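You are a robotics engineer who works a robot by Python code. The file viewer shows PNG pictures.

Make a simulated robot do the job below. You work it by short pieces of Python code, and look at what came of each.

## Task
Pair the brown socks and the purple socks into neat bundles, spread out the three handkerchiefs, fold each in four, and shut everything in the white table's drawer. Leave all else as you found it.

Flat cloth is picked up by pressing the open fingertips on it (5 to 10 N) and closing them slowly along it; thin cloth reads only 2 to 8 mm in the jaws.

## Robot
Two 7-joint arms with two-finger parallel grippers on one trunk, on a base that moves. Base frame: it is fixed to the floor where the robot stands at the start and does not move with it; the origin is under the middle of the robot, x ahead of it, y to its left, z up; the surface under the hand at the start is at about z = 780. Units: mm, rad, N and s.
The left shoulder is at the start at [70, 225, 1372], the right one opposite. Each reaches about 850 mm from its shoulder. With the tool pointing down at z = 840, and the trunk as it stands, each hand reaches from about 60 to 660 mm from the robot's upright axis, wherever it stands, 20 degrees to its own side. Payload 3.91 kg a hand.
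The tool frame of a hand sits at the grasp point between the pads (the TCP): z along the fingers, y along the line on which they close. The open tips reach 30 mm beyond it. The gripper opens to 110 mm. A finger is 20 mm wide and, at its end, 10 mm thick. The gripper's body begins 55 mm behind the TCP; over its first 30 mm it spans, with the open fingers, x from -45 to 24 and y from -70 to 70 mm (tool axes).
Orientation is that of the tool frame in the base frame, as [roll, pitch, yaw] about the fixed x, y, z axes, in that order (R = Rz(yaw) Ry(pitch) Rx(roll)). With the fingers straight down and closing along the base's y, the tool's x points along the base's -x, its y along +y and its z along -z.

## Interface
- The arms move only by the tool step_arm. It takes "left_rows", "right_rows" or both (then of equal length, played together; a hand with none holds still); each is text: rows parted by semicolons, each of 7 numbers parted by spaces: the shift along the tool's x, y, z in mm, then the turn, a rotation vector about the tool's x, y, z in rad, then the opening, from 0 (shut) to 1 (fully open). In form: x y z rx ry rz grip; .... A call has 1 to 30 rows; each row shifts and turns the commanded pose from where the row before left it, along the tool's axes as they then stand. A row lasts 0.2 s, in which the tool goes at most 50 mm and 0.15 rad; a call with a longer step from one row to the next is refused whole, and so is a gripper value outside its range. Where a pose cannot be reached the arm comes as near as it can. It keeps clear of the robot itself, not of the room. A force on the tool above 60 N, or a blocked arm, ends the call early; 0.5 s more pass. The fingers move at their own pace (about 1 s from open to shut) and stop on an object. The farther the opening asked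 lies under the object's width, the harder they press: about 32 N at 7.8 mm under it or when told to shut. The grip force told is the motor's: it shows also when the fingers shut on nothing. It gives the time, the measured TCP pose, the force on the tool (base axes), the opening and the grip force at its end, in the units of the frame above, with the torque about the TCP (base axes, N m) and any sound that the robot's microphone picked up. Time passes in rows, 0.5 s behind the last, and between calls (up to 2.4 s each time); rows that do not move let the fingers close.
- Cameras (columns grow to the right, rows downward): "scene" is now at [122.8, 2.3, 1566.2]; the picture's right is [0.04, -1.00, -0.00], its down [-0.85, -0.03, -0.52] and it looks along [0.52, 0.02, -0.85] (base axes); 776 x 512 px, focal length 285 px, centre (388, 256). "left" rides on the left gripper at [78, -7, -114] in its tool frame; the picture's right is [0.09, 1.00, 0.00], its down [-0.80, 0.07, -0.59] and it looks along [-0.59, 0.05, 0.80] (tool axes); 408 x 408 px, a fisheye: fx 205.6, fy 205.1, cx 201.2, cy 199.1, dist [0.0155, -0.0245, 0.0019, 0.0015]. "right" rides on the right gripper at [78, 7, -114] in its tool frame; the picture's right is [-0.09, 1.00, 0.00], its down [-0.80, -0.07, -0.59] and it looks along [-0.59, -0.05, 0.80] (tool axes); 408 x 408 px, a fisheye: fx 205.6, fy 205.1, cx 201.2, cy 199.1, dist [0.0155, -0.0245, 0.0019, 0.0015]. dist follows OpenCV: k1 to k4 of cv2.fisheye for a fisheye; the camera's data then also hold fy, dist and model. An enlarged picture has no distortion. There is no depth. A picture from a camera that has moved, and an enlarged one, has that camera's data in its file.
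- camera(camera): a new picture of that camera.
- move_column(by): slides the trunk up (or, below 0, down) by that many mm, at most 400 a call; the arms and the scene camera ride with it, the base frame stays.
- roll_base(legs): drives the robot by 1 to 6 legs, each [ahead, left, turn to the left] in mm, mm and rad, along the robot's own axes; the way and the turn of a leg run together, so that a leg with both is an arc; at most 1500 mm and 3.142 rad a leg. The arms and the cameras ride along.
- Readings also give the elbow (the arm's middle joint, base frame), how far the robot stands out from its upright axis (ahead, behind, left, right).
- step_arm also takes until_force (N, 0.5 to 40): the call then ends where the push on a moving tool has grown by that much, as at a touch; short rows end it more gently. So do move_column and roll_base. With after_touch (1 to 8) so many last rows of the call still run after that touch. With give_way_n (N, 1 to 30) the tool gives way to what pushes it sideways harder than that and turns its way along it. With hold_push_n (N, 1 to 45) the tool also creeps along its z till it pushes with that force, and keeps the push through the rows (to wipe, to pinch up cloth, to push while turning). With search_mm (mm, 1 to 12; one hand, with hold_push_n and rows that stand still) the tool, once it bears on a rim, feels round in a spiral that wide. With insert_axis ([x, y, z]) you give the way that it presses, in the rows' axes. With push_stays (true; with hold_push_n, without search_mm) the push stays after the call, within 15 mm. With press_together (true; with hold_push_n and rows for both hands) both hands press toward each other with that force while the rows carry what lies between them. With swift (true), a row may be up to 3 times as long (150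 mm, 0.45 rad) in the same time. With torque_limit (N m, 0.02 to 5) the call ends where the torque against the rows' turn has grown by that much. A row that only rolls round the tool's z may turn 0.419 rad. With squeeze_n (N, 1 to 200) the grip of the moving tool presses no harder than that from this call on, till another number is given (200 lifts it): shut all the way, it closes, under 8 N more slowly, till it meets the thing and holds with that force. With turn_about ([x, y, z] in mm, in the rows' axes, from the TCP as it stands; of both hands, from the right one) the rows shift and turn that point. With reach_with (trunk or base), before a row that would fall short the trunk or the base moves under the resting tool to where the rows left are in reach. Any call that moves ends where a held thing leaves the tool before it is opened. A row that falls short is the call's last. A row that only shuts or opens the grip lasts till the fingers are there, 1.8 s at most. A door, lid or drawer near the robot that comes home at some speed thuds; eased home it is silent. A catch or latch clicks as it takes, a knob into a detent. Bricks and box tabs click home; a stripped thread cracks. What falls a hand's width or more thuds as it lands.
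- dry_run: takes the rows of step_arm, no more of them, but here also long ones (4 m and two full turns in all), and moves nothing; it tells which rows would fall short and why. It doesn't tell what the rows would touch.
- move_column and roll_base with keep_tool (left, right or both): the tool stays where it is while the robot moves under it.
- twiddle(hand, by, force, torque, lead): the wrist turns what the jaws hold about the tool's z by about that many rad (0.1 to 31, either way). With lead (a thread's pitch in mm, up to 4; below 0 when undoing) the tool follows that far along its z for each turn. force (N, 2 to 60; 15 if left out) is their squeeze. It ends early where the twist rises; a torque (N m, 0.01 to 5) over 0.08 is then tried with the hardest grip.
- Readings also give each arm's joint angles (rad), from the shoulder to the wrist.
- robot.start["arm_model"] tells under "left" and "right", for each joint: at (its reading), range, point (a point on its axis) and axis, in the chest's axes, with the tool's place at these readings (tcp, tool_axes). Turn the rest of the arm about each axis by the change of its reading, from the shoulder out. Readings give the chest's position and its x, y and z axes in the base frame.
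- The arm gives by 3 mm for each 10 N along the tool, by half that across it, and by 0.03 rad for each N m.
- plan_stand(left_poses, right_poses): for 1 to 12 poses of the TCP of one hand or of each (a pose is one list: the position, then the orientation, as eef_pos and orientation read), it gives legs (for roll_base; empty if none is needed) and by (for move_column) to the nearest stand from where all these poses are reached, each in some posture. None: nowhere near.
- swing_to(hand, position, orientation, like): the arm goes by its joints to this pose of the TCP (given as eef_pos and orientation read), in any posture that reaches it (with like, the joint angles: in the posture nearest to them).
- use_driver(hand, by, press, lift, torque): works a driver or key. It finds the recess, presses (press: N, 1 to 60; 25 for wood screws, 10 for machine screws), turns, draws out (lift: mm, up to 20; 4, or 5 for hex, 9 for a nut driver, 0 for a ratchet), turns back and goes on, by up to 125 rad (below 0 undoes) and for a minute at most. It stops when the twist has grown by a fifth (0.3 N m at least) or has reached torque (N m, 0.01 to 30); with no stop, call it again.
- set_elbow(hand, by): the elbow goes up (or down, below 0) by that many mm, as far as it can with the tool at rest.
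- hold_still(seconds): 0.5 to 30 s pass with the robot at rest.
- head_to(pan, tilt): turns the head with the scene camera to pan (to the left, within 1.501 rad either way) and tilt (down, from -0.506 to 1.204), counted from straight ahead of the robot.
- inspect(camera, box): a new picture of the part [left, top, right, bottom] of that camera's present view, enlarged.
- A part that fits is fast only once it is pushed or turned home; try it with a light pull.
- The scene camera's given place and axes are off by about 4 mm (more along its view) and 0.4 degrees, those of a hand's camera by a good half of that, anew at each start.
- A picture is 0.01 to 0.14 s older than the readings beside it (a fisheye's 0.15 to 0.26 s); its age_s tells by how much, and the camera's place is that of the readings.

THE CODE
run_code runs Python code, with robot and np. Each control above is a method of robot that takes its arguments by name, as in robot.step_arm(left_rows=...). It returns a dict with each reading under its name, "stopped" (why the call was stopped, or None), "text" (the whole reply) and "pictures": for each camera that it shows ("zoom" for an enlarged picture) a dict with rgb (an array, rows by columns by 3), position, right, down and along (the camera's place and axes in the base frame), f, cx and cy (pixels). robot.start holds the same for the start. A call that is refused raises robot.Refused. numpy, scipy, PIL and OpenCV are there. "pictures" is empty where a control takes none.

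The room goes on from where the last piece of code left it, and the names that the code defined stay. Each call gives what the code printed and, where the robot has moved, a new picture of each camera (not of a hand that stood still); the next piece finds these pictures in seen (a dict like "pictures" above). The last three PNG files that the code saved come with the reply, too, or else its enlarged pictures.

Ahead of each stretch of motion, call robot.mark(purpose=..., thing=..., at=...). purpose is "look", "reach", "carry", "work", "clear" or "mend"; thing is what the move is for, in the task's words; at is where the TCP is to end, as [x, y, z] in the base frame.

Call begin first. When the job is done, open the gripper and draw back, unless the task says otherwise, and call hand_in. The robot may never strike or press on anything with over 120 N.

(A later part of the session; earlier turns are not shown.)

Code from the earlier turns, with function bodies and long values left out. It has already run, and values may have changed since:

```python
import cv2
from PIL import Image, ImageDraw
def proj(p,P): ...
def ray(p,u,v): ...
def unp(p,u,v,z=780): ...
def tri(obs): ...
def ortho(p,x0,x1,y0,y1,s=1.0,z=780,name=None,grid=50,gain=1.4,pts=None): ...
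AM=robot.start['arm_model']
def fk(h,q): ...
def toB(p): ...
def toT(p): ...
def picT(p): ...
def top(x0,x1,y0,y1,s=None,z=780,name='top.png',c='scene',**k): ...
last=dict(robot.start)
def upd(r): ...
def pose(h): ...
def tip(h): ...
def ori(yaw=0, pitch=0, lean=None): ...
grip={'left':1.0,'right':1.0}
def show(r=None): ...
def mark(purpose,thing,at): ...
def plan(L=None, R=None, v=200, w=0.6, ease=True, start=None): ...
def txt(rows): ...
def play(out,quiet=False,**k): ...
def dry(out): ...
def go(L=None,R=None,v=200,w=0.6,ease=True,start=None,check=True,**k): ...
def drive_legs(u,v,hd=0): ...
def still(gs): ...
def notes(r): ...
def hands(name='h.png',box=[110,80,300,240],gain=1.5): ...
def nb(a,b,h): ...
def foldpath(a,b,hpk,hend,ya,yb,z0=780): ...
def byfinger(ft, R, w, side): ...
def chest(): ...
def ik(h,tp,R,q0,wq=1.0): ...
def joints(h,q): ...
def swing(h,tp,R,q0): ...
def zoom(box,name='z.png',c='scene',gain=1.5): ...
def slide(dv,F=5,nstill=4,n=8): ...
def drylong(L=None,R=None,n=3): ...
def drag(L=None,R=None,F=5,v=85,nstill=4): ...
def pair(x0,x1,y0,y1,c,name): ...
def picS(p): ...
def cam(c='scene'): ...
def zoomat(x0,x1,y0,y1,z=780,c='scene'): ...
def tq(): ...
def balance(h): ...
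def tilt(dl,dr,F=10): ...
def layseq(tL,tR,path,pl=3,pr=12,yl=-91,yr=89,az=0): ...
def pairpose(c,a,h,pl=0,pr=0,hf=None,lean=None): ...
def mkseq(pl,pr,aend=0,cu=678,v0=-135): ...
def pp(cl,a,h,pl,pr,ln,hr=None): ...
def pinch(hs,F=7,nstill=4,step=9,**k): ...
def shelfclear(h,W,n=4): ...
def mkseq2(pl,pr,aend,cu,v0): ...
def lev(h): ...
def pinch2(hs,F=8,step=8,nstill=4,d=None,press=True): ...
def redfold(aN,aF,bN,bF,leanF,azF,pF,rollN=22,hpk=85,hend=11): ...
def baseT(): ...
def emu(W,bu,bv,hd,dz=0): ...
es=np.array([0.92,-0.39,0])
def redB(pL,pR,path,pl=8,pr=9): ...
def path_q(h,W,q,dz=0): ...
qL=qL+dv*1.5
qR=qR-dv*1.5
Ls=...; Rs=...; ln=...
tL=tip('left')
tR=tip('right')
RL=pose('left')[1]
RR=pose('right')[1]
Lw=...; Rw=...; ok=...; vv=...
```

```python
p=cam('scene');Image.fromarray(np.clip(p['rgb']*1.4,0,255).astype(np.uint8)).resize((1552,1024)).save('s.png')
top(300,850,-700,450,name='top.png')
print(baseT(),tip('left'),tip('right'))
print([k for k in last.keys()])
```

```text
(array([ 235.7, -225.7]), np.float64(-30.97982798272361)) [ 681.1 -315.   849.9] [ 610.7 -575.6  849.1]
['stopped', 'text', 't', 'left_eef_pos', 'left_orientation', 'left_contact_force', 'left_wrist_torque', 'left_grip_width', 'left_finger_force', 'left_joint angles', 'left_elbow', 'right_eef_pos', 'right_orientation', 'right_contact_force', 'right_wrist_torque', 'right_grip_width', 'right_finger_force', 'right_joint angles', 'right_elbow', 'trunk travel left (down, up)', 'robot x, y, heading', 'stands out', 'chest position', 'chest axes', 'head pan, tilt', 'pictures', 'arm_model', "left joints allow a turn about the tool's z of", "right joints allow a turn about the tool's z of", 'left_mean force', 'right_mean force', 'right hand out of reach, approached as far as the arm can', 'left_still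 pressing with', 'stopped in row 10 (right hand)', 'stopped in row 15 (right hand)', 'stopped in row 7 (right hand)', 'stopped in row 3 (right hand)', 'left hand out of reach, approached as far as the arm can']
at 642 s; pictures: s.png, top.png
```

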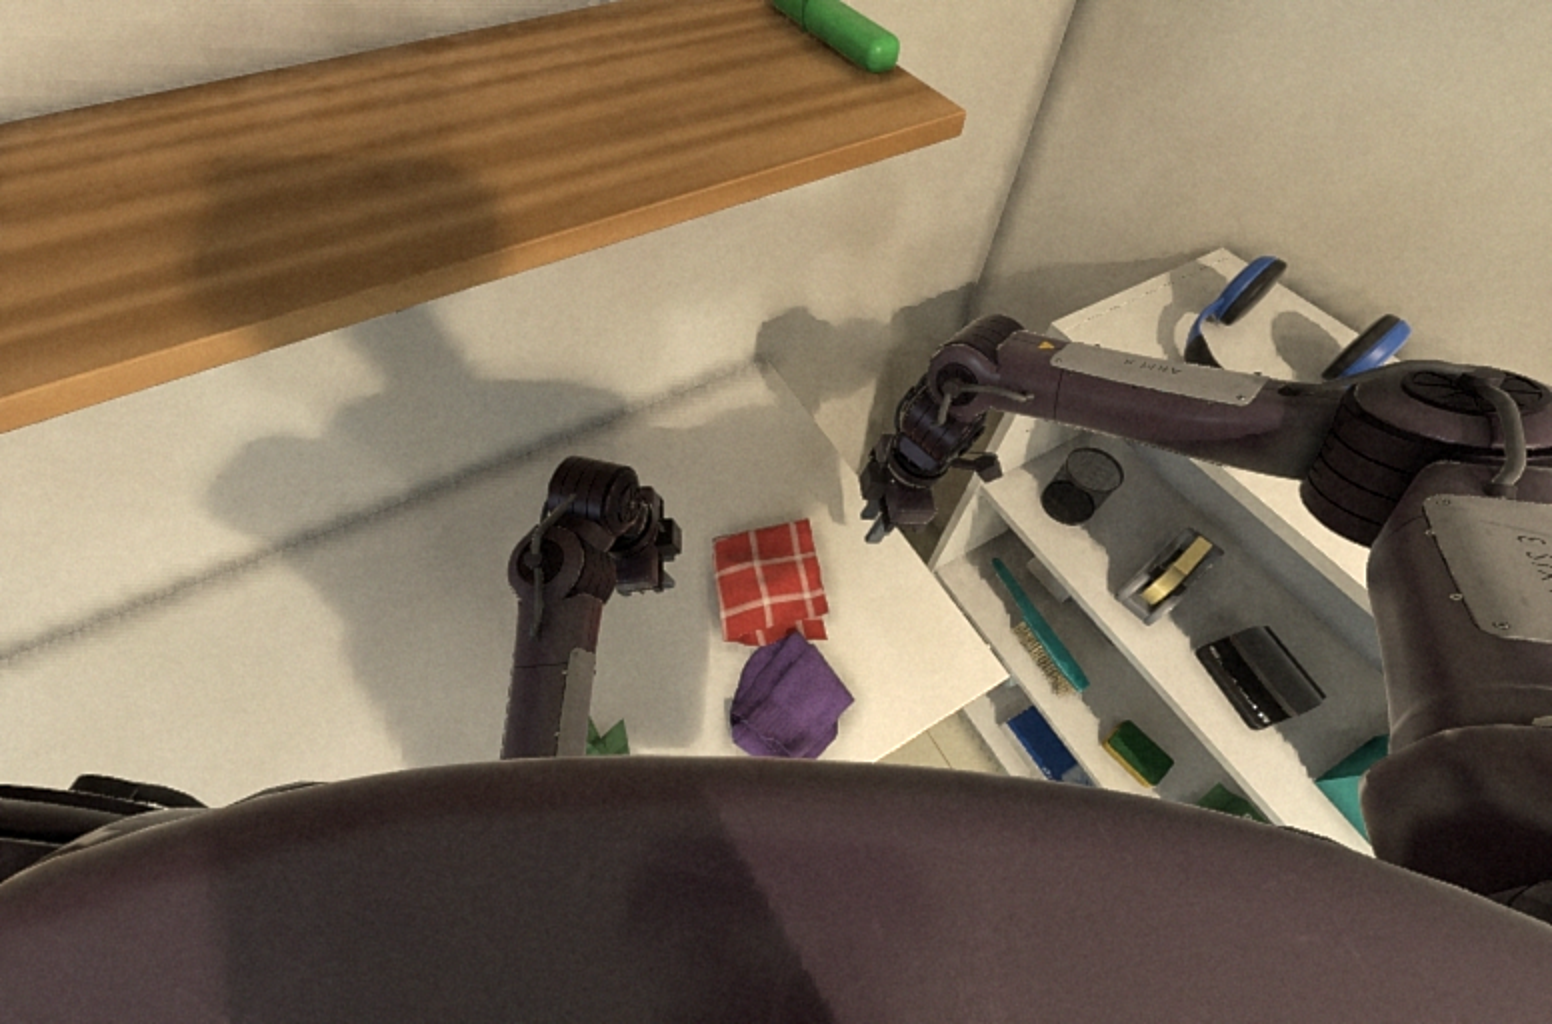

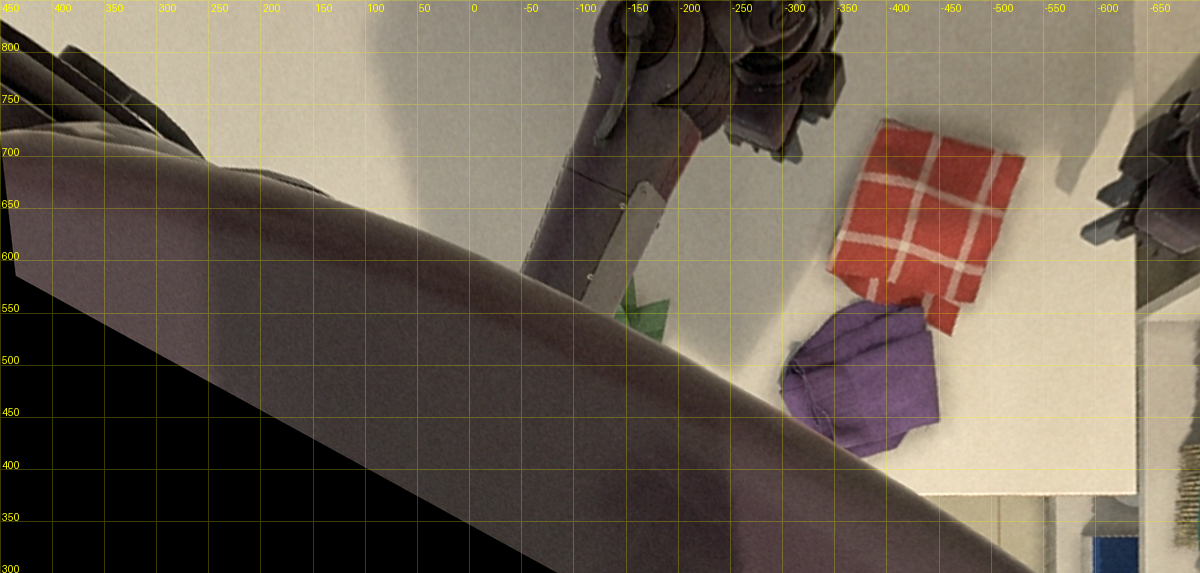

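```python
print(last['stands out'],last['trunk travel left (down, up)'],last['head pan, tilt'])
ims=[robot.camera(camera=c)['pictures'][c]['rgb'] for c in ('left','right')]
Image.fromarray(np.clip(np.hstack(ims)*1.5,0,255).astype(np.uint8)).resize((1428,714)).save('h.png')
Image.fromarray(np.clip(robot.start['pictures']['scene']['rgb']*1.4,0,255).astype(np.uint8)).resize((1552,1024)).save('s0.png')
for h in ('left','right'):
    q=np.array(last[h+'_joint angles']);print(h,q.round(2));print(joints(h,q).round());print(np.round(AM[h]['range'],2).tolist())
print({k:robot.start[k] for k in robot.start if 'joint angles' in k or 'elbow' in k or 'stands' in k})
import os;print(os.listdir('.'))
```

```text
[570.0, 260.0, 290.0, 440.0] [-805.0, 135.0] [0.04, 1.023]
left [-0.1 -0.2  0.   1.9 -0.3 -1.7 -1.2]
[[ 375. -128. 1309.]
 [ 411.  -68. 1309.]
 [ 392.  -74. 1221.]
 [ 364.  -99. 1014.]
 [ 618. -225. 1050.]
 [ 670. -276. 1068.]
 [ 672. -285. 1013.]]
[[-1.15, 2.97], [-0.4, 2.57], [-2.57, 2.57], [0.03, 2.51], [-1.47, 1.47], [-2.01, 2.01], [-3.0, 3.0]]
right [ 1.4  0.5 -1.8  1.4 -1.1  0.   0.7]
[[ 215. -394. 1309.]
 [ 179. -454. 1309.]
 [ 219. -532. 1292.]
 [ 330. -706. 1245.]
 [ 584. -628. 1140.]
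 [ 591. -616. 1066.]
 [ 595. -605. 1012.]]
[[-1.15, 2.97], [-0.4, 2.57], [-2.57, 2.57], [0.03, 2.51], [-1.47, 1.47], [-2.01, 2.01], [-3.0, 3.0]]
{'left_joint angles': [-0.017, 0.019, -0.347, 1.665, 0.178, -1.642, 0.171], 'left_elbow': [83.0, 224.0, 1071.0], 'right_joint angles': [-0.178, 0.016, -0.089, 1.747, 0.003, -1.566, 0.087], 'right_elbow': [36.0, -228.0, 1073.0], 'stands out': [470.0, 260.0, 280.0, 280.0]}
['now.json', '.link', 's0.png', 'r.png', '.new', 'a.png', 'top.png', '.mark', 'h0.png', 'c.png', 's.png', 'h.png', 'z0.png', '.shown', 'z3.png', 'l.png', 'z.png', 't2.png', 'printed.txt', 'b0.png', 'pics', 'z2.png', 't1.png', 'b.png']
at 642 s; pictures: h.png, s0.png
```

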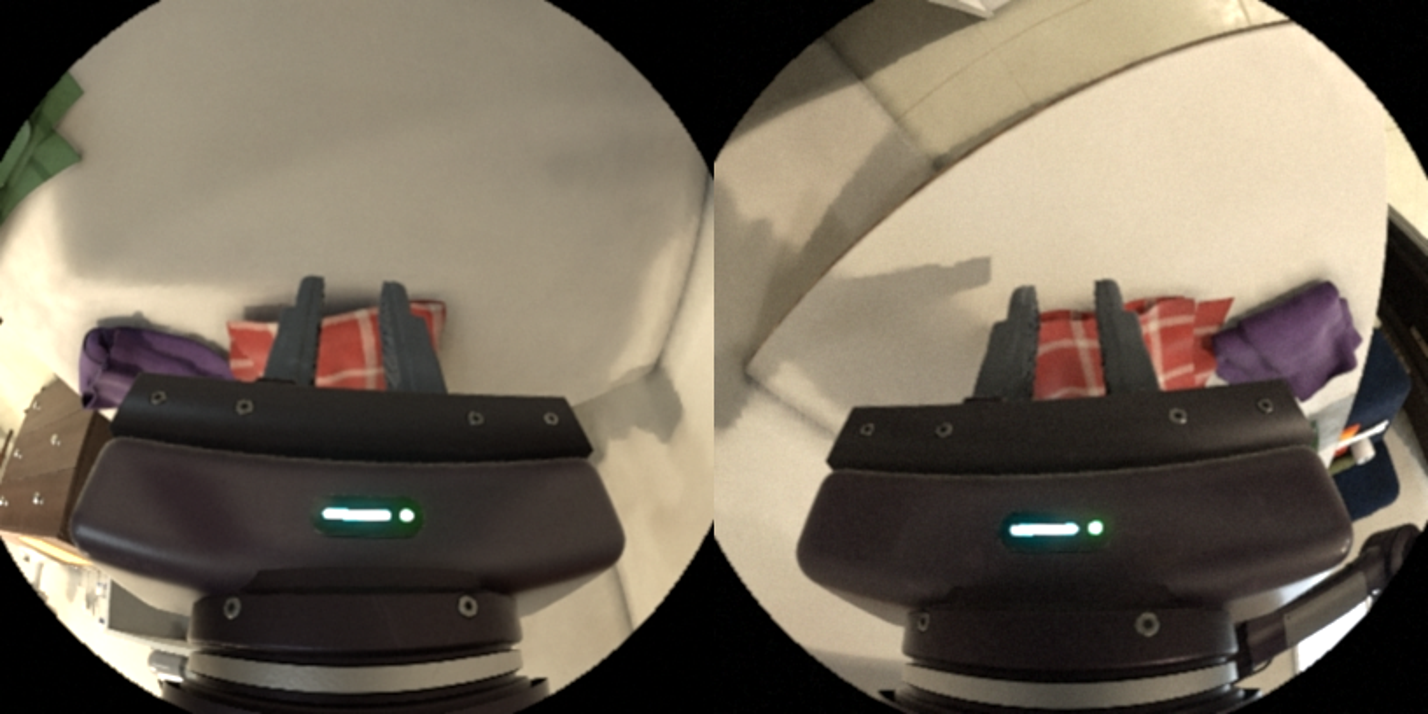

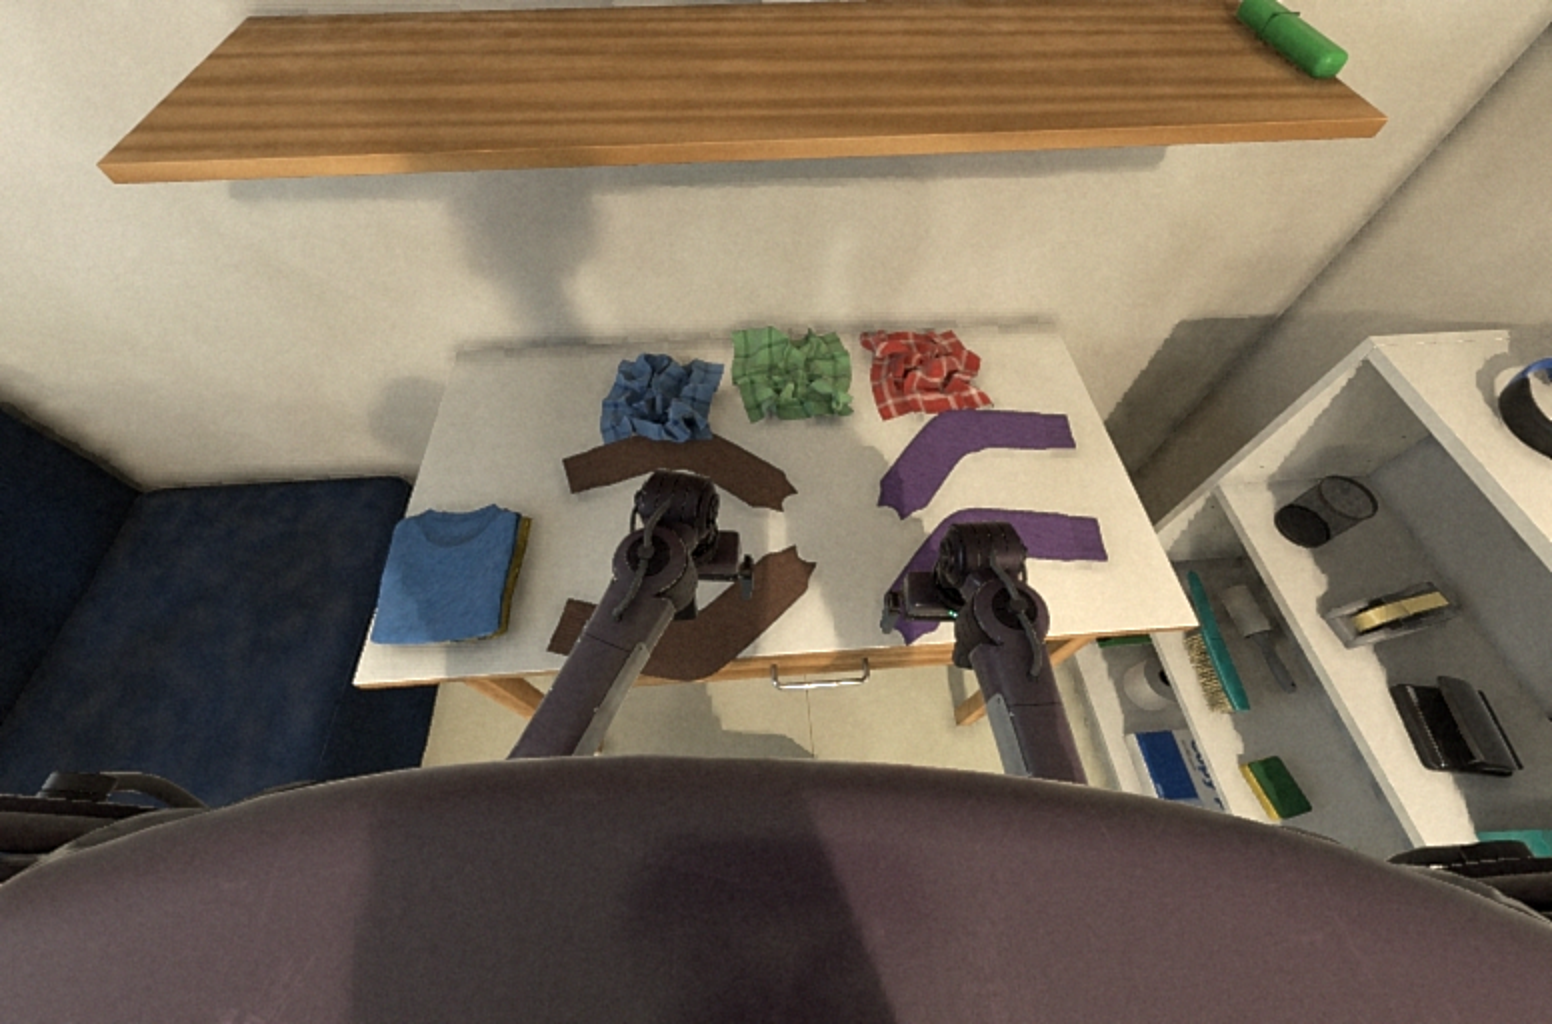

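```python
mark('reach','drawer handle',[335,-94,706])
legs=drive_legs(-130,-290,0);print(legs)
r=upd(robot.roll_base(legs=legs));notes(r)
print(baseT(),tip('left'),tip('right'),last['stands out'])
```

```text
[[-335.2457654720001, -159.6468754123179, 0.5407]]
(array([-135.7, -280.7]), np.float64(-0.04010704565915798)) [ 293.9 -130.4  850.3] [ 367.  -390.6  849.7] [560.0, 260.0, 280.0, 440.0]
at 646 s; pictures: scene, right, left
```

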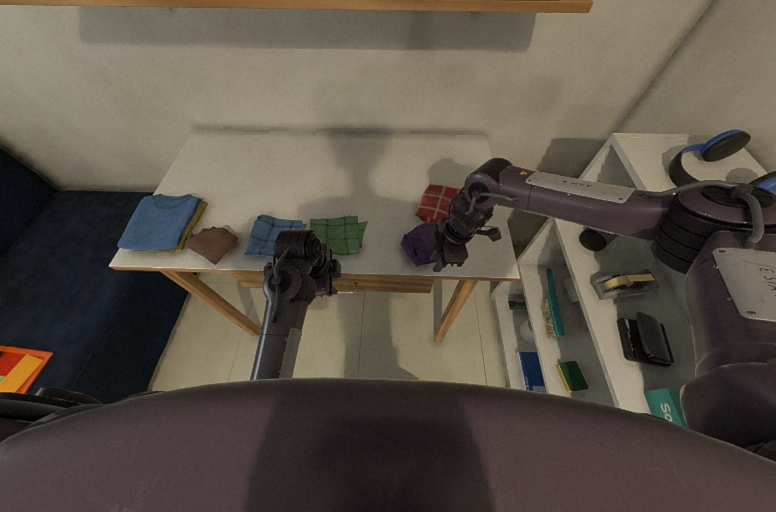

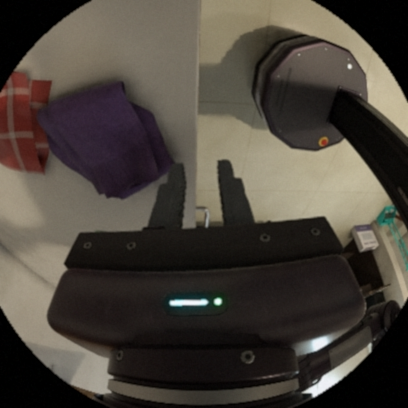

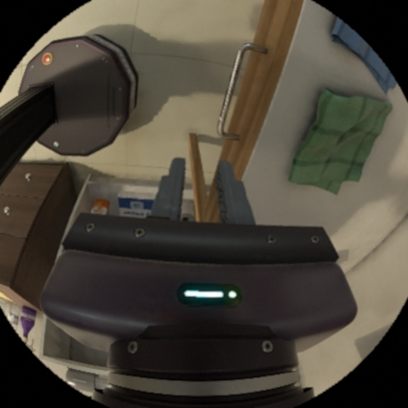

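```python
pl=zoom([200,25,320,145],'z.png','left',1.5)
ps=zoom([230,200,450,320],'z2.png','scene',1.5)
pr=zoom([170,180,240,250],'z3.png','right',1.5)
for p in (pl,ps,pr): print(p['rgb'].shape,p['position'].round(1),proj(p,[[345,-27,700],[345,-161,700],[375,-27,700],[375,-161,700]]).round())
```

```text
(408, 408, 3) [262.9 -36.6 980.1] [[131. 162.]
 [ 68. 382.]
 [178. 176.]
 [103. 387.]]
(512, 776, 3) [ -12.3 -280.  1504.4] [[283. 361.]
 [437. 366.]
 [290. 330.]
 [440. 335.]]
(408, 408, 3) [ 373.4 -496.5  973.8] [[194. 346.]
 [209. 161.]
 [128. 346.]
 [129. 160.]]
at 646 s; pictures: z.png, z2.png, z3.png
```

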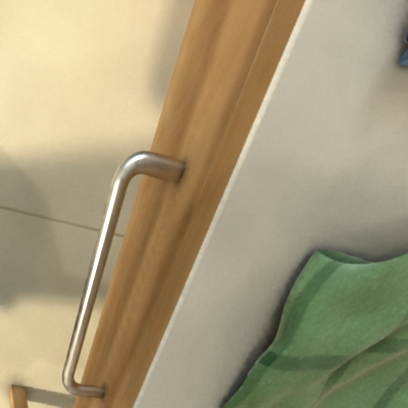

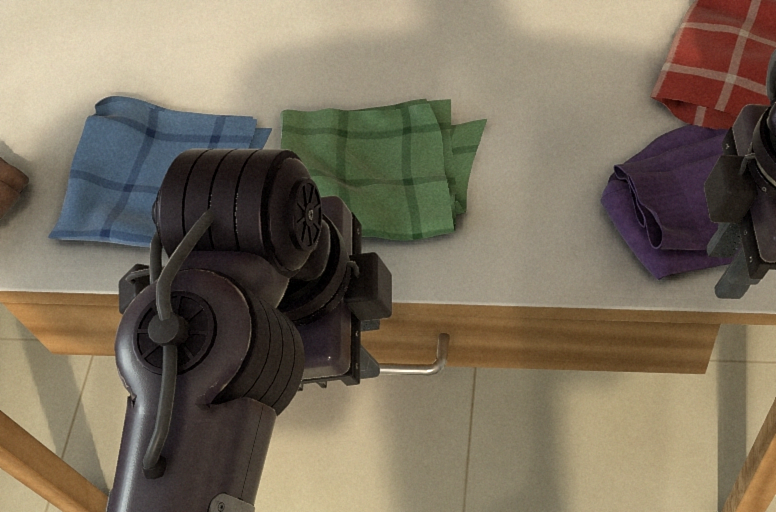

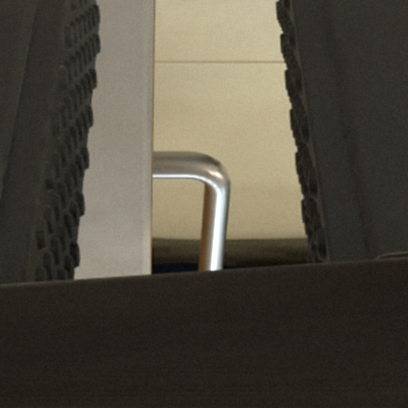

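```python
X,e=tri([(pl,66,389),(ps,440,371),(pr,219,166)]);print(X.round(1),np.round(e,1))
X2,e=tri([(pl,66,389),(pr,219,166)]);print(X2.round(1),np.round(e,1))
Y,e=tri([(pl,103,392),(ps,444,336)]);print(Y.round(1),np.round(e,1))
print(unp(pl,126,160,X2[2]).round(1),unp(pl,183,171,X2[2]).round(1),unp(pl,103,392,X2[2]).round(1))
print('edge',unp(pl,305,0,780).round(1),unp(pl,135,408,780).round(1),unp(pr,155,0,780).round(1),unp(pr,152,270,780).round(1))
def unpu(p,a,b,u):
    D=ray(p,a,b);o=np.array(p['position']);return o+D*(u-o[0])/D[0]
print('front',[unpu(ps,a,b,378).round() for a,b in ((48,353),(706,374),(720,325),(14,305))],[unpu(pl,a,b,378).round() for a,b in ((198,0),(152,150),(275,5),(250,70))])
```

```text
[ 341.3 -164.7  704.8] [[-2.2 -0.9]
 [-0.1 -2.9]
 [ 1.5 -1.5]]
[ 342.4 -164.8  705.8] [[-0.7 -0. ]
 [-1.4  0.5]]
[ 375.5 -164.7  700.1] [[-1.3 -0.6]
 [ 0.2 -1.2]]
[340.4 -27.1 705.8] [374.8 -24.8 705.8] [ 374.4 -162.5  705.8]
edge [365.4  20.  780. ] [ 368.4 -135.6  780. ] [ 368.7 -316.3  780. ] [ 367.5 -207.7  780. ]
front [array([378., 223., 626.]), array([ 378., -405.,  629.]), array([ 378., -404.,  732.]), array([378., 210., 726.])] [array([378.,  48., 630.]), array([378., -16., 631.]), array([378.,  30., 732.]), array([378.,  11., 733.])]
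at 646 s; pictures: none, as the robot has not moved
```

```python
Rh=ori(-90,0,(60,0));print(Rh.round(2))
bar=np.array([341.5,-96,705.]);tg=bar+14*Rh[:,2]
WL=[(np.array([296,-108,775.]),ori(-100,0,(38,0)),36),(tg-45*Rh[:,2],Rh,42),(tg,Rh,42)]
out=plan(L=WL,v=[170,150,90],w=0.7);dry(out)
drylong(L=WL+[(tg-[k,0,0],Rh) for k in (100,200,300,380)])
path_q('left',[(tip('left'),pose('left')[1])]+WL+[(tg-[k,0,0],Rh) for k in (100,200,300,380)],np.array(last['left_joint angles']))
```

```text
[[-0.   0.5  0.9]
 [ 1.   0.   0. ]
 [-0.   0.9 -0.5]]
dry(12): every row is in reach
drylong: every row is in reach
    [ -89.  -93. 1012.] -0.15 -0.12 -0.06 1.92 -0.01 -1.65 -1.42 827 548 0.0
    [-165.   13. 1035.] -0.42 0.26 -0.36 1.86 0.27 -0.75 -1.54 894 683 0.0
    [-160.  -10. 1029.] -0.39 0.18 -0.35 1.46 0.32 -0.03 -1.35 891 754 0.0
    [-118.  -21. 1016.] -0.24 0.14 -0.34 1.28 0.29 0.00 -1.34 855 732 0.0
    [-192.   -9. 1042.] -0.51 0.18 -0.36 1.45 0.36 0.10 -1.34 919 810 0.0
    [-248.   -3. 1078.] -0.73 0.21 -0.39 1.52 0.44 0.25 -1.34 966 887 0.0
    [-287.   -4. 1114.] -0.91 0.20 -0.40 1.49 0.51 0.45 -1.31 998 963 0.0
    [-307.  -13. 1138.] -1.01 0.17 -0.41 1.39 0.55 0.64 -1.27 1015 1010 0.0
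at 646 s; pictures: scene
```

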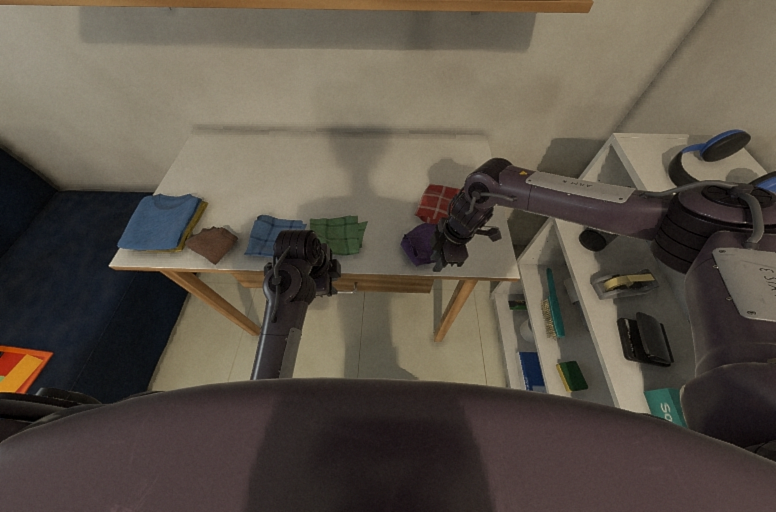

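```python
mark('reach','drawer handle',tg-30*Rh[:,2])
r=play(out)
print(tip('left').round(1),last['left_contact_force'],last['left_grip_width'])
p=zoom([110,80,300,270],'z.png','left',1.5)
```

```text
[353.8 -95.4 697.6] [0.6, -0.1, -1.5] 40.6
at 649 s; pictures: scene, left, z.png
```

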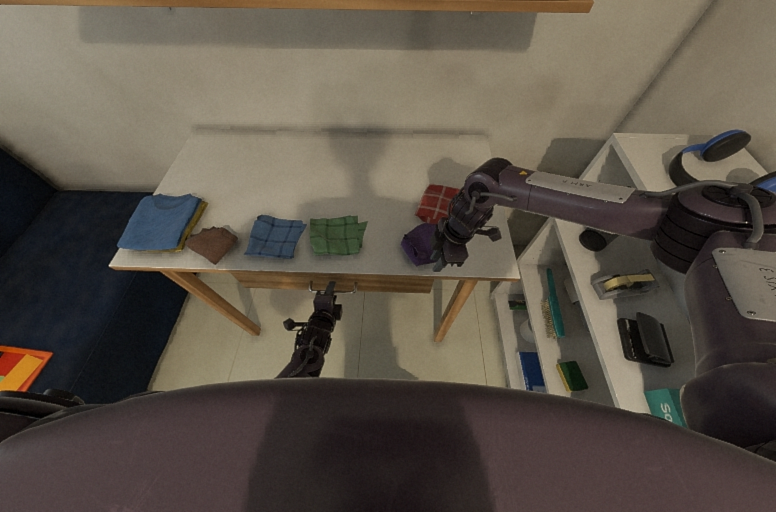

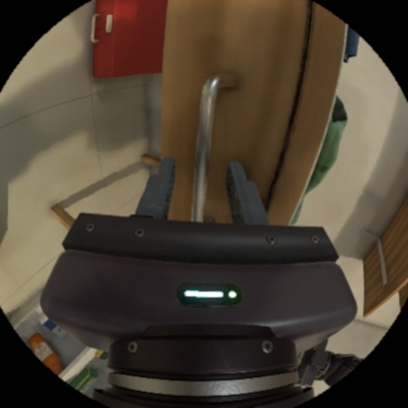

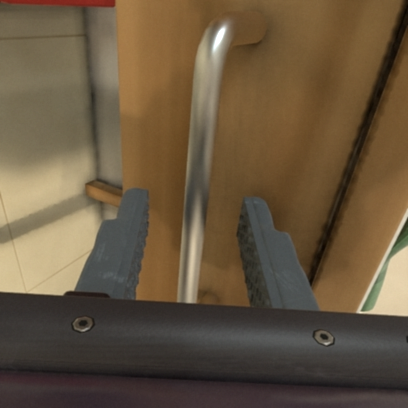

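```python
mark('work','drawer',tg-30*Rh[:,2]-[200,0,0])
r=upd(robot.step_arm(left_rows=still([0.])));grip['left']=0.;notes(r)
print(last['left_grip_width'],last['left_finger_force'],last['left_contact_force'])
t0=tip('left').copy()
if last['left_grip_width']>4:
    r=go(L=[(t0-[200,0,0],None,0)],v=100,give_way_n=10)
print(tip('left').round(1),last['left_grip_width'],last['left_finger_force'],last['left_contact_force'])
p=zoom([200,220,480,385],'z.png','scene',1.5)
```

```text
9.6 31.9 [0.9, -0.3, -0.5]
[155.7 -96.5 698.4] 9.6 31.9 [6.9, -0.5, -2.2]
at 652 s; pictures: scene, left, z.png
```

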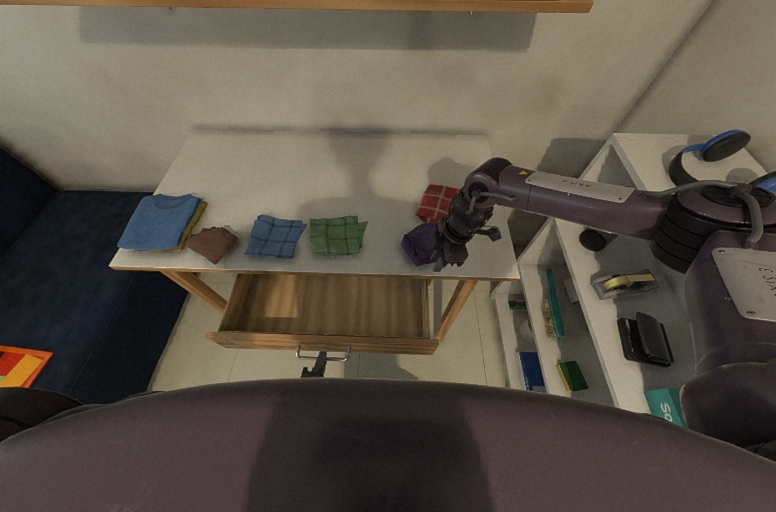

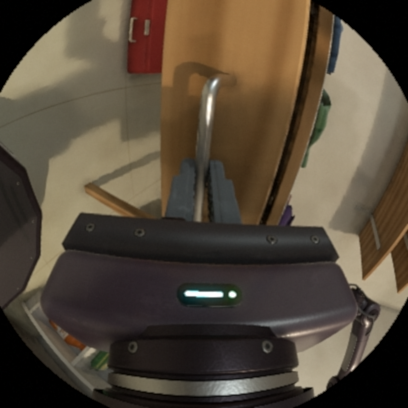

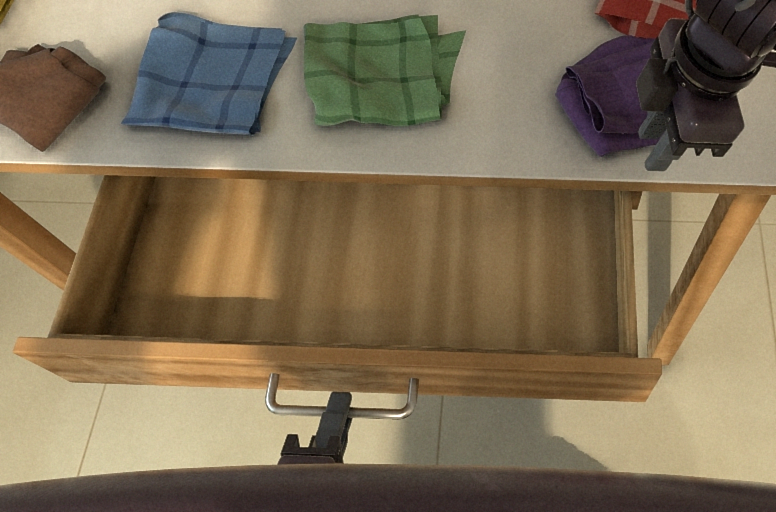

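```python
t1=tip('left').copy()
mark('work','drawer',t0-30*Rh[:,2]-[368,0,0])
r=go(L=[(t1-[170,0,0],None,0)],v=100,ease=False,give_way_n=10,until_force=9)
print(tip('left').round(1),t0[0]-tip('left')[0],last['left_grip_width'],last['left_finger_force'],last['left_contact_force'])
p=zoom([180,220,500,385],'z.png','scene',1.5)
```

```text
> stopped in row 9 (left hand): the force on the tool changed by as much as was asked; the commanded pose now lies on the row's line, as far along as the tool got
STOPPED stopped in row 9 (left hand): the force on the tool changed by as much as was asked; the commanded pose now lies on the row's line, as far along as the tool got
[ -6.3 -97.4 698.4] 360.0908329224688 9.6 32.0 [4.3, 0.1, 0.2]
at 660 s; pictures: scene, left, z.png
```

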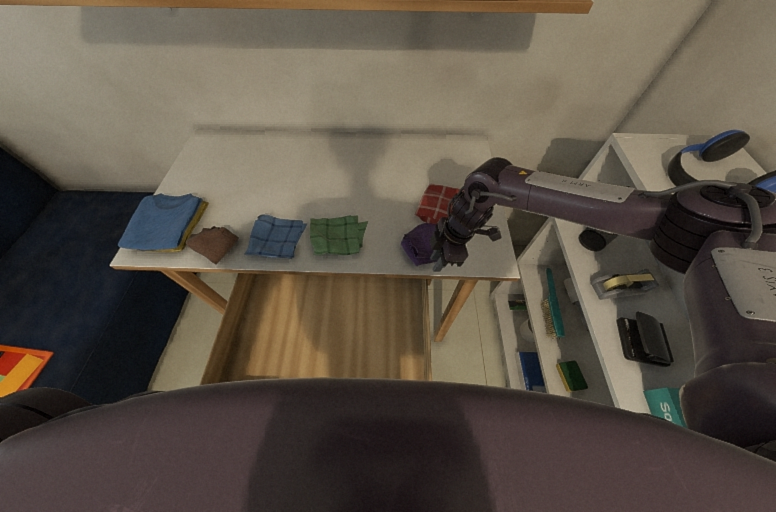

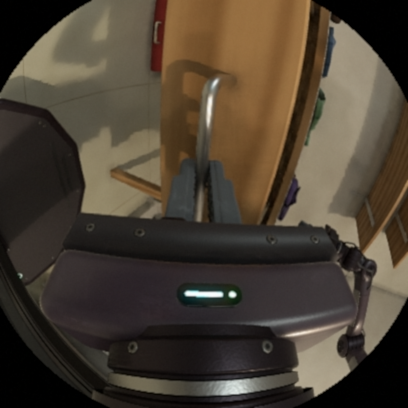

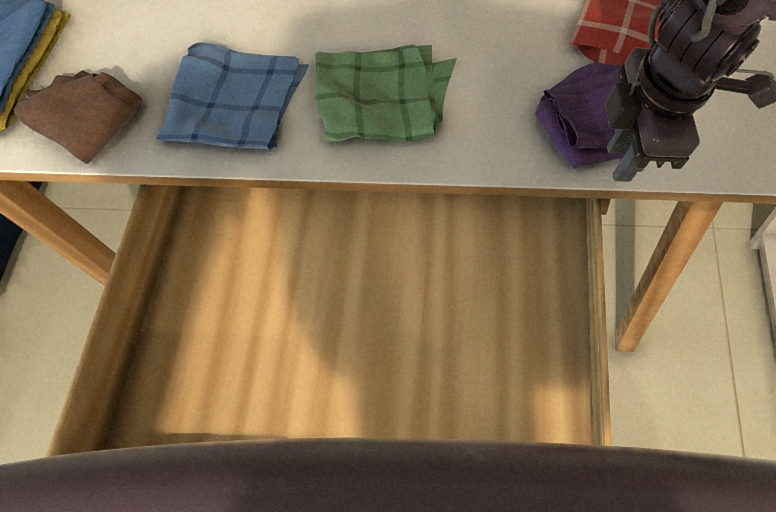

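```python
for z in (640,650,660,670):
    print(z,[unp(p,a,b,z).round() for a,b in ((184,190),(105,450),(585,200),(588,440))])
for z in (730,740,750,760):
    print(z,[unp(p,a,b,z).round() for a,b in ((140,186),(50,455),(601,200),(611,445))])
pA=top(360,640,-230,370,name='top.png',grid=20,z=785)
pz=zoom([195,262,275,385],'z.png','scene',1.6)
pz2=zoom([400,262,460,385],'z2.png','scene',1.6)
```

```text
640 [array([417., 188., 640.]), array([ 80., 185., 640.]), array([ 423., -375.,  640.]), array([ 112., -371.,  640.])]
650 [array([412., 183., 650.]), array([ 79., 180., 650.]), array([ 418., -374.,  650.]), array([ 110., -370.,  650.])]
660 [array([407., 177., 660.]), array([ 78., 174., 660.]), array([ 413., -373.,  660.]), array([ 109., -369.,  660.])]
670 [array([402., 172., 670.]), array([ 77., 169., 670.]), array([ 408., -372.,  670.]), array([ 108., -368.,  670.])]
730 [array([376., 196., 730.]), array([ 64., 192., 730.]), array([ 378., -385.,  730.]), array([  95., -385.,  730.])]
740 [array([371., 190., 740.]), array([ 63., 186., 740.]), array([ 373., -384.,  740.]), array([  93., -384.,  740.])]
750 [array([366., 184., 750.]), array([ 62., 180., 750.]), array([ 368., -382.,  750.]), array([  92., -383.,  750.])]
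760 [array([361., 178., 760.]), array([ 61., 174., 760.]), array([ 363., -381.,  760.]), array([  91., -381.,  760.])]
at 660 s; pictures: top.png, z.png, z2.png
```

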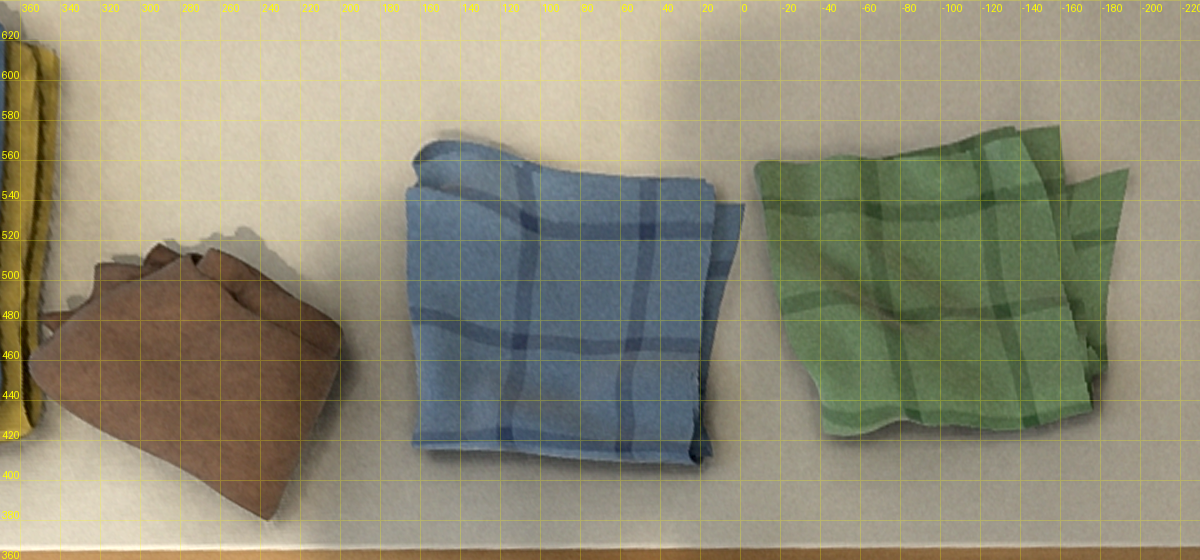

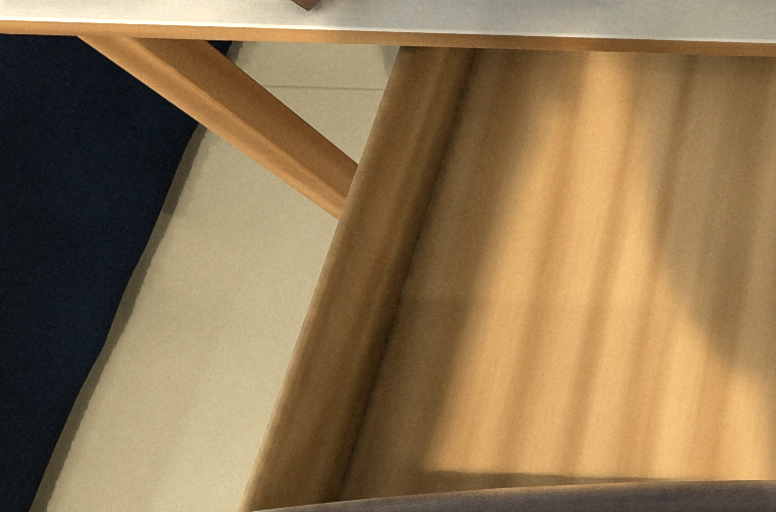

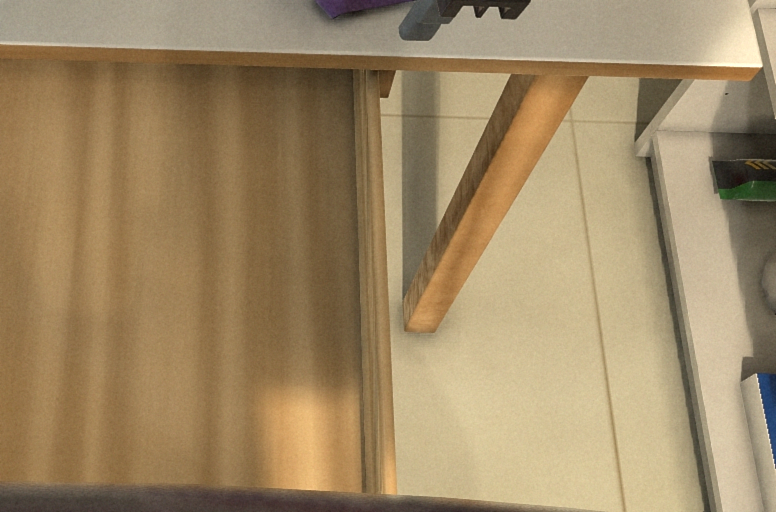

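```python
t=tip('left');Rg=ori(-90,0,(2.2,0))
rel=upd(robot.dry_run(left_rows=still([0.36])))
WL=[(t-36*Rh[:,2],Rh,40),(np.array([-30,-95,790.]),ori(-90,0,(55,0)),44),(np.array([170,-95,845.]),ori(-90,0,(32,0)),50),(np.array([400,-100,835.]),ori(-90,0,(8,0)),58),(np.array([448,-101,806.]),Rg,58)]
g0=grip['left'];grip['left']=40/110
out=plan(L=WL,v=[110,190,240,240,140],w=0.7);grip['left']=g0
t_=dry(out)
if 'fall short' not in t_:
    mark('clear','drawer handle',WL[0][0]-30*Rh[:,2])
    r=upd(robot.step_arm(left_rows=still([40/110])));grip['left']=40/110;notes(r)
    mark('reach','green handkerchief',[448,-101,815])
    r=play(out)
    print(tip('left').round(1),lev('left'),last['left_contact_force'],last['left_grip_width'])
    p=zoom([90,50,320,240],'z.png','left',1.5)
```

```text
dry(20): every row is in reach
[ 447.8 -101.7  805.2] 2.1 [-1.3, 0.9, 0.4] 57.4
at 665 s; pictures: scene, left, z.png
```

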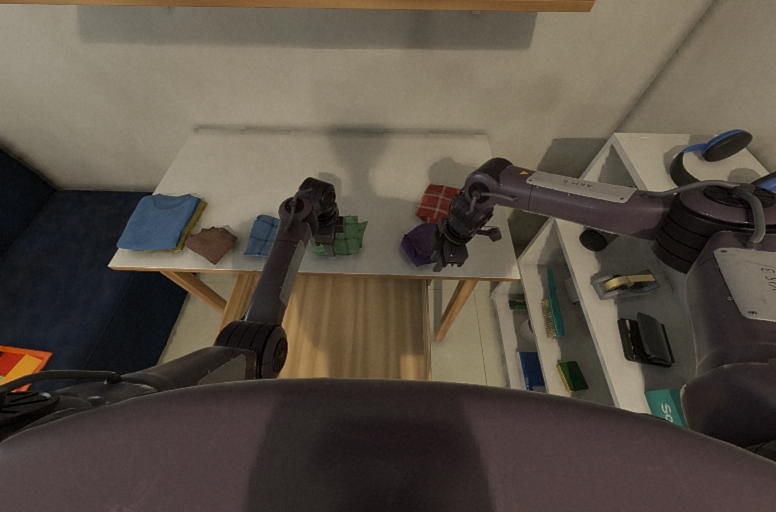

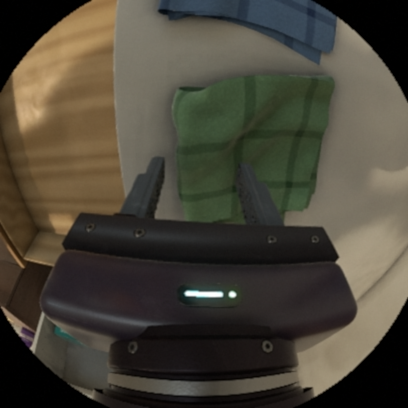

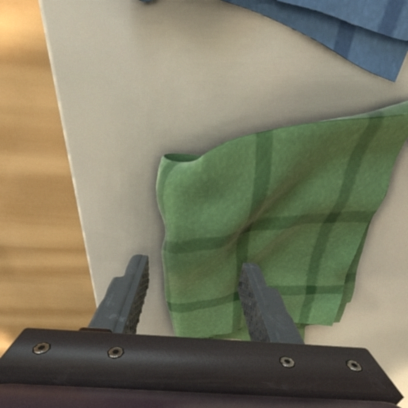

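```python
pf=cam('left')
ortho(p,380,600,-200,0,4,786,'top.png',grid=20,pts=[[448-29,-101],[448+29,-101]])
# drawer's floor: match wood grain between the left hand camera and the scene camera
ps=zoomat(100,360,-370,180,650);pr=cam('right')
def score(z,pa,pb,box):
    A=ortho(pa,*box,1.0,z).astype(float).mean(2);B=ortho(pb,*box,1.0,z).astype(float).mean(2)
    f=lambda I:cv2.GaussianBlur(I,(0,0),2.5)-cv2.GaussianBlur(I,(0,0),12)
    A,B=f(A),f(B);return (A*B).sum()/np.sqrt((A*A).sum()*(B*B).sum())
print([(z,round(score(z,pf,pr,(150,320,-300,-40)),2)) for z in range(630,676,3)])
print([(z,round(score(z,ps,pr,(150,320,-350,-150)),2)) for z in range(630,676,3)])
Image.fromarray(np.clip(pr['rgb']*1.5,0,255).astype(np.uint8)).resize((816,816)).save('r.png')
```

```text
[(630, np.float64(0.0)), (633, np.float64(-0.04)), (636, np.float64(-0.0)), (639, np.float64(0.1)), (642, np.float64(0.2)), (645, np.float64(0.23)), (648, np.float64(0.17)), (651, np.float64(0.06)), (654, np.float64(-0.06)), (657, np.float64(-0.11)), (660, np.float64(-0.08)), (663, np.float64(0.01)), (666, np.float64(0.09)), (669, np.float64(0.12)), (672, np.float64(0.11)), (675, np.float64(0.06))]
[(630, np.float64(0.04)), (633, np.float64(0.15)), (636, np.float64(0.28)), (639, np.float64(0.38)), (642, np.float64(0.45)), (645, np.float64(0.46)), (648, np.float64(0.41)), (651, np.float64(0.32)), (654, np.float64(0.2)), (657, np.float64(0.08)), (660, np.float64(-0.02)), (663, np.float64(-0.08)), (666, np.float64(-0.11)), (669, np.float64(-0.1)), (672, np.float64(-0.07)), (675, np.float64(-0.03))]
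at 665 s; pictures: top.png, r.png
```

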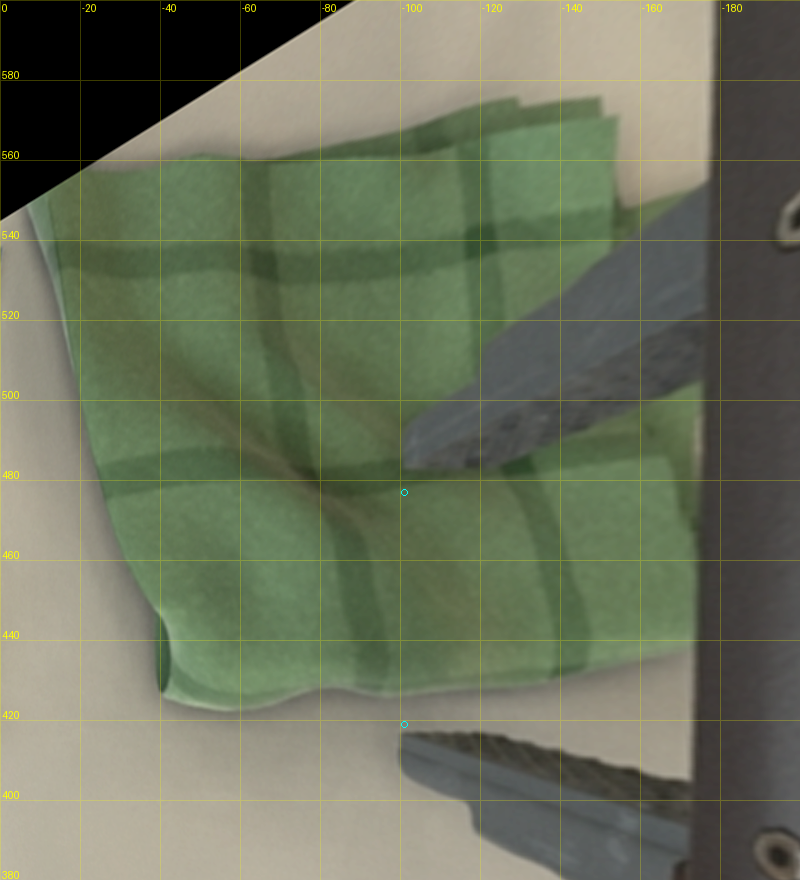

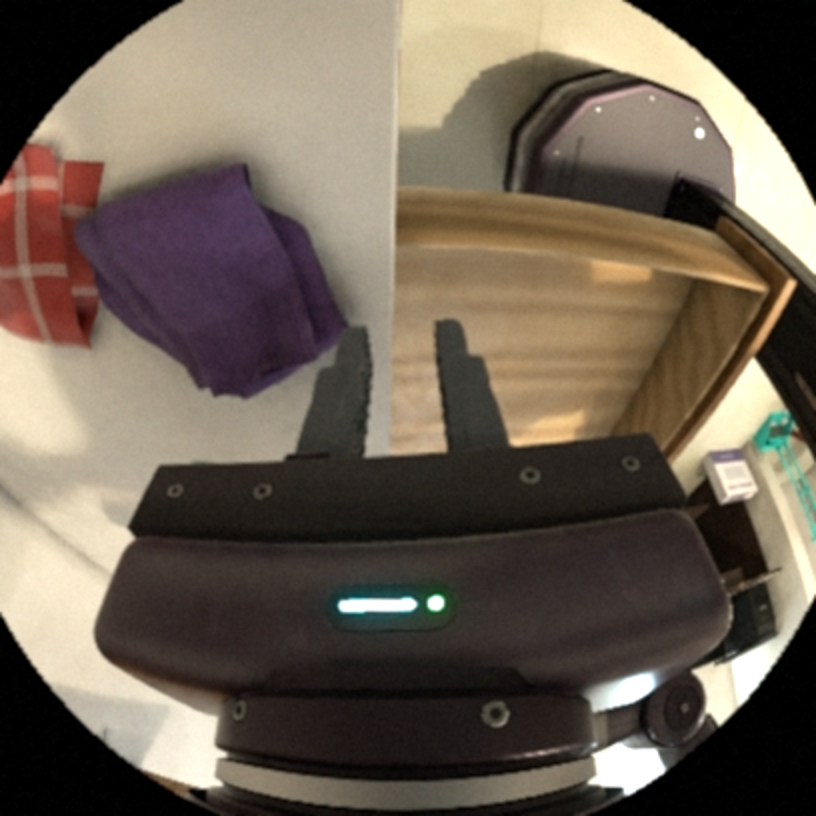

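```python
mark('reach','green handkerchief',[451,-102,812])
r=go(L=[([451.5,-102,788],Rg,58)],v=80)
f0=np.array(last['left_contact_force']);T0=np.array(last['left_wrist_torque'])
r=upd(robot.step_arm(left_rows=still([grip['left']]*5),hold_push_n=9,push_stays=True));notes(r)
print(tip('left').round(1),lev('left'),last['left_contact_force'],f0,toT(last['left_wrist_torque']).round(2),toT(T0).round(2))
p=zoom([130,110,280,220],'z.png','left',1.6)
```

```text
[ 452.3 -101.3  781.1] 1.92 [-2.1, -0.5, 9.9] [0.1 0.  0.7] [-0.   0.6 -0.1] [ 0.   0.3 -0.1]
at 667 s; pictures: scene, left, z.png
```

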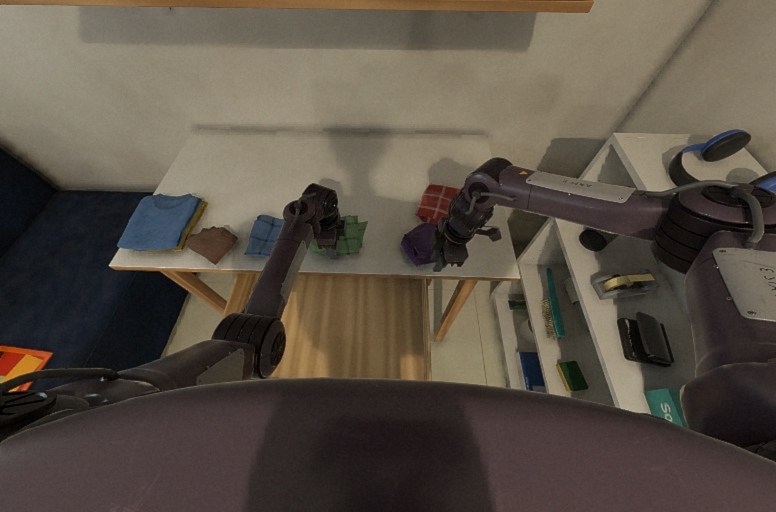

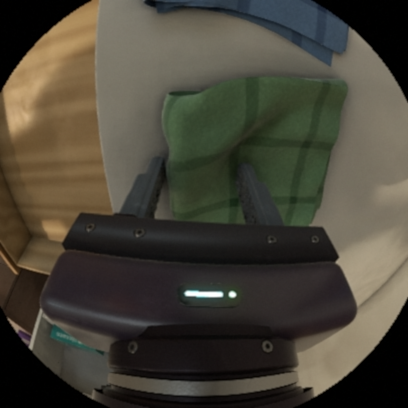

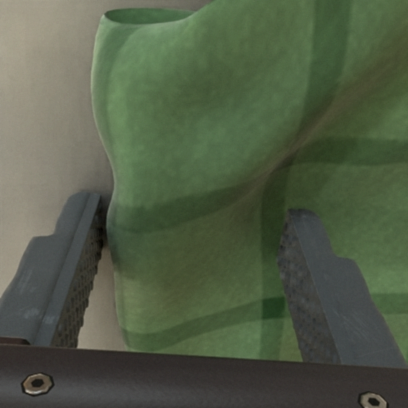

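```python
mark('work','green handkerchief',[478,-102,811])
a=np.radians(1.3);g=grip['left']
r=upd(robot.step_arm(left_rows=txt([np.r_[0,30*a,0,a,0,0,g]]+[np.r_[np.zeros(6),g]]*3),hold_push_n=9,push_stays=True));notes(r)
print(tip('left').round(1),lev('left'),last['left_contact_force'],np.round(toT(last['left_wrist_torque']),2).tolist(),np.round(toT(T0),2).tolist())
p=zoom([130,110,280,220],'z.png','left',1.6)
```

```text
[ 454.  -101.7  781.1] 1.7 [-0.4, 0.1, 7.8] [-0.22, 0.07, -0.01] [0.02, 0.27, -0.05]
at 668 s; pictures: scene, z.png
```

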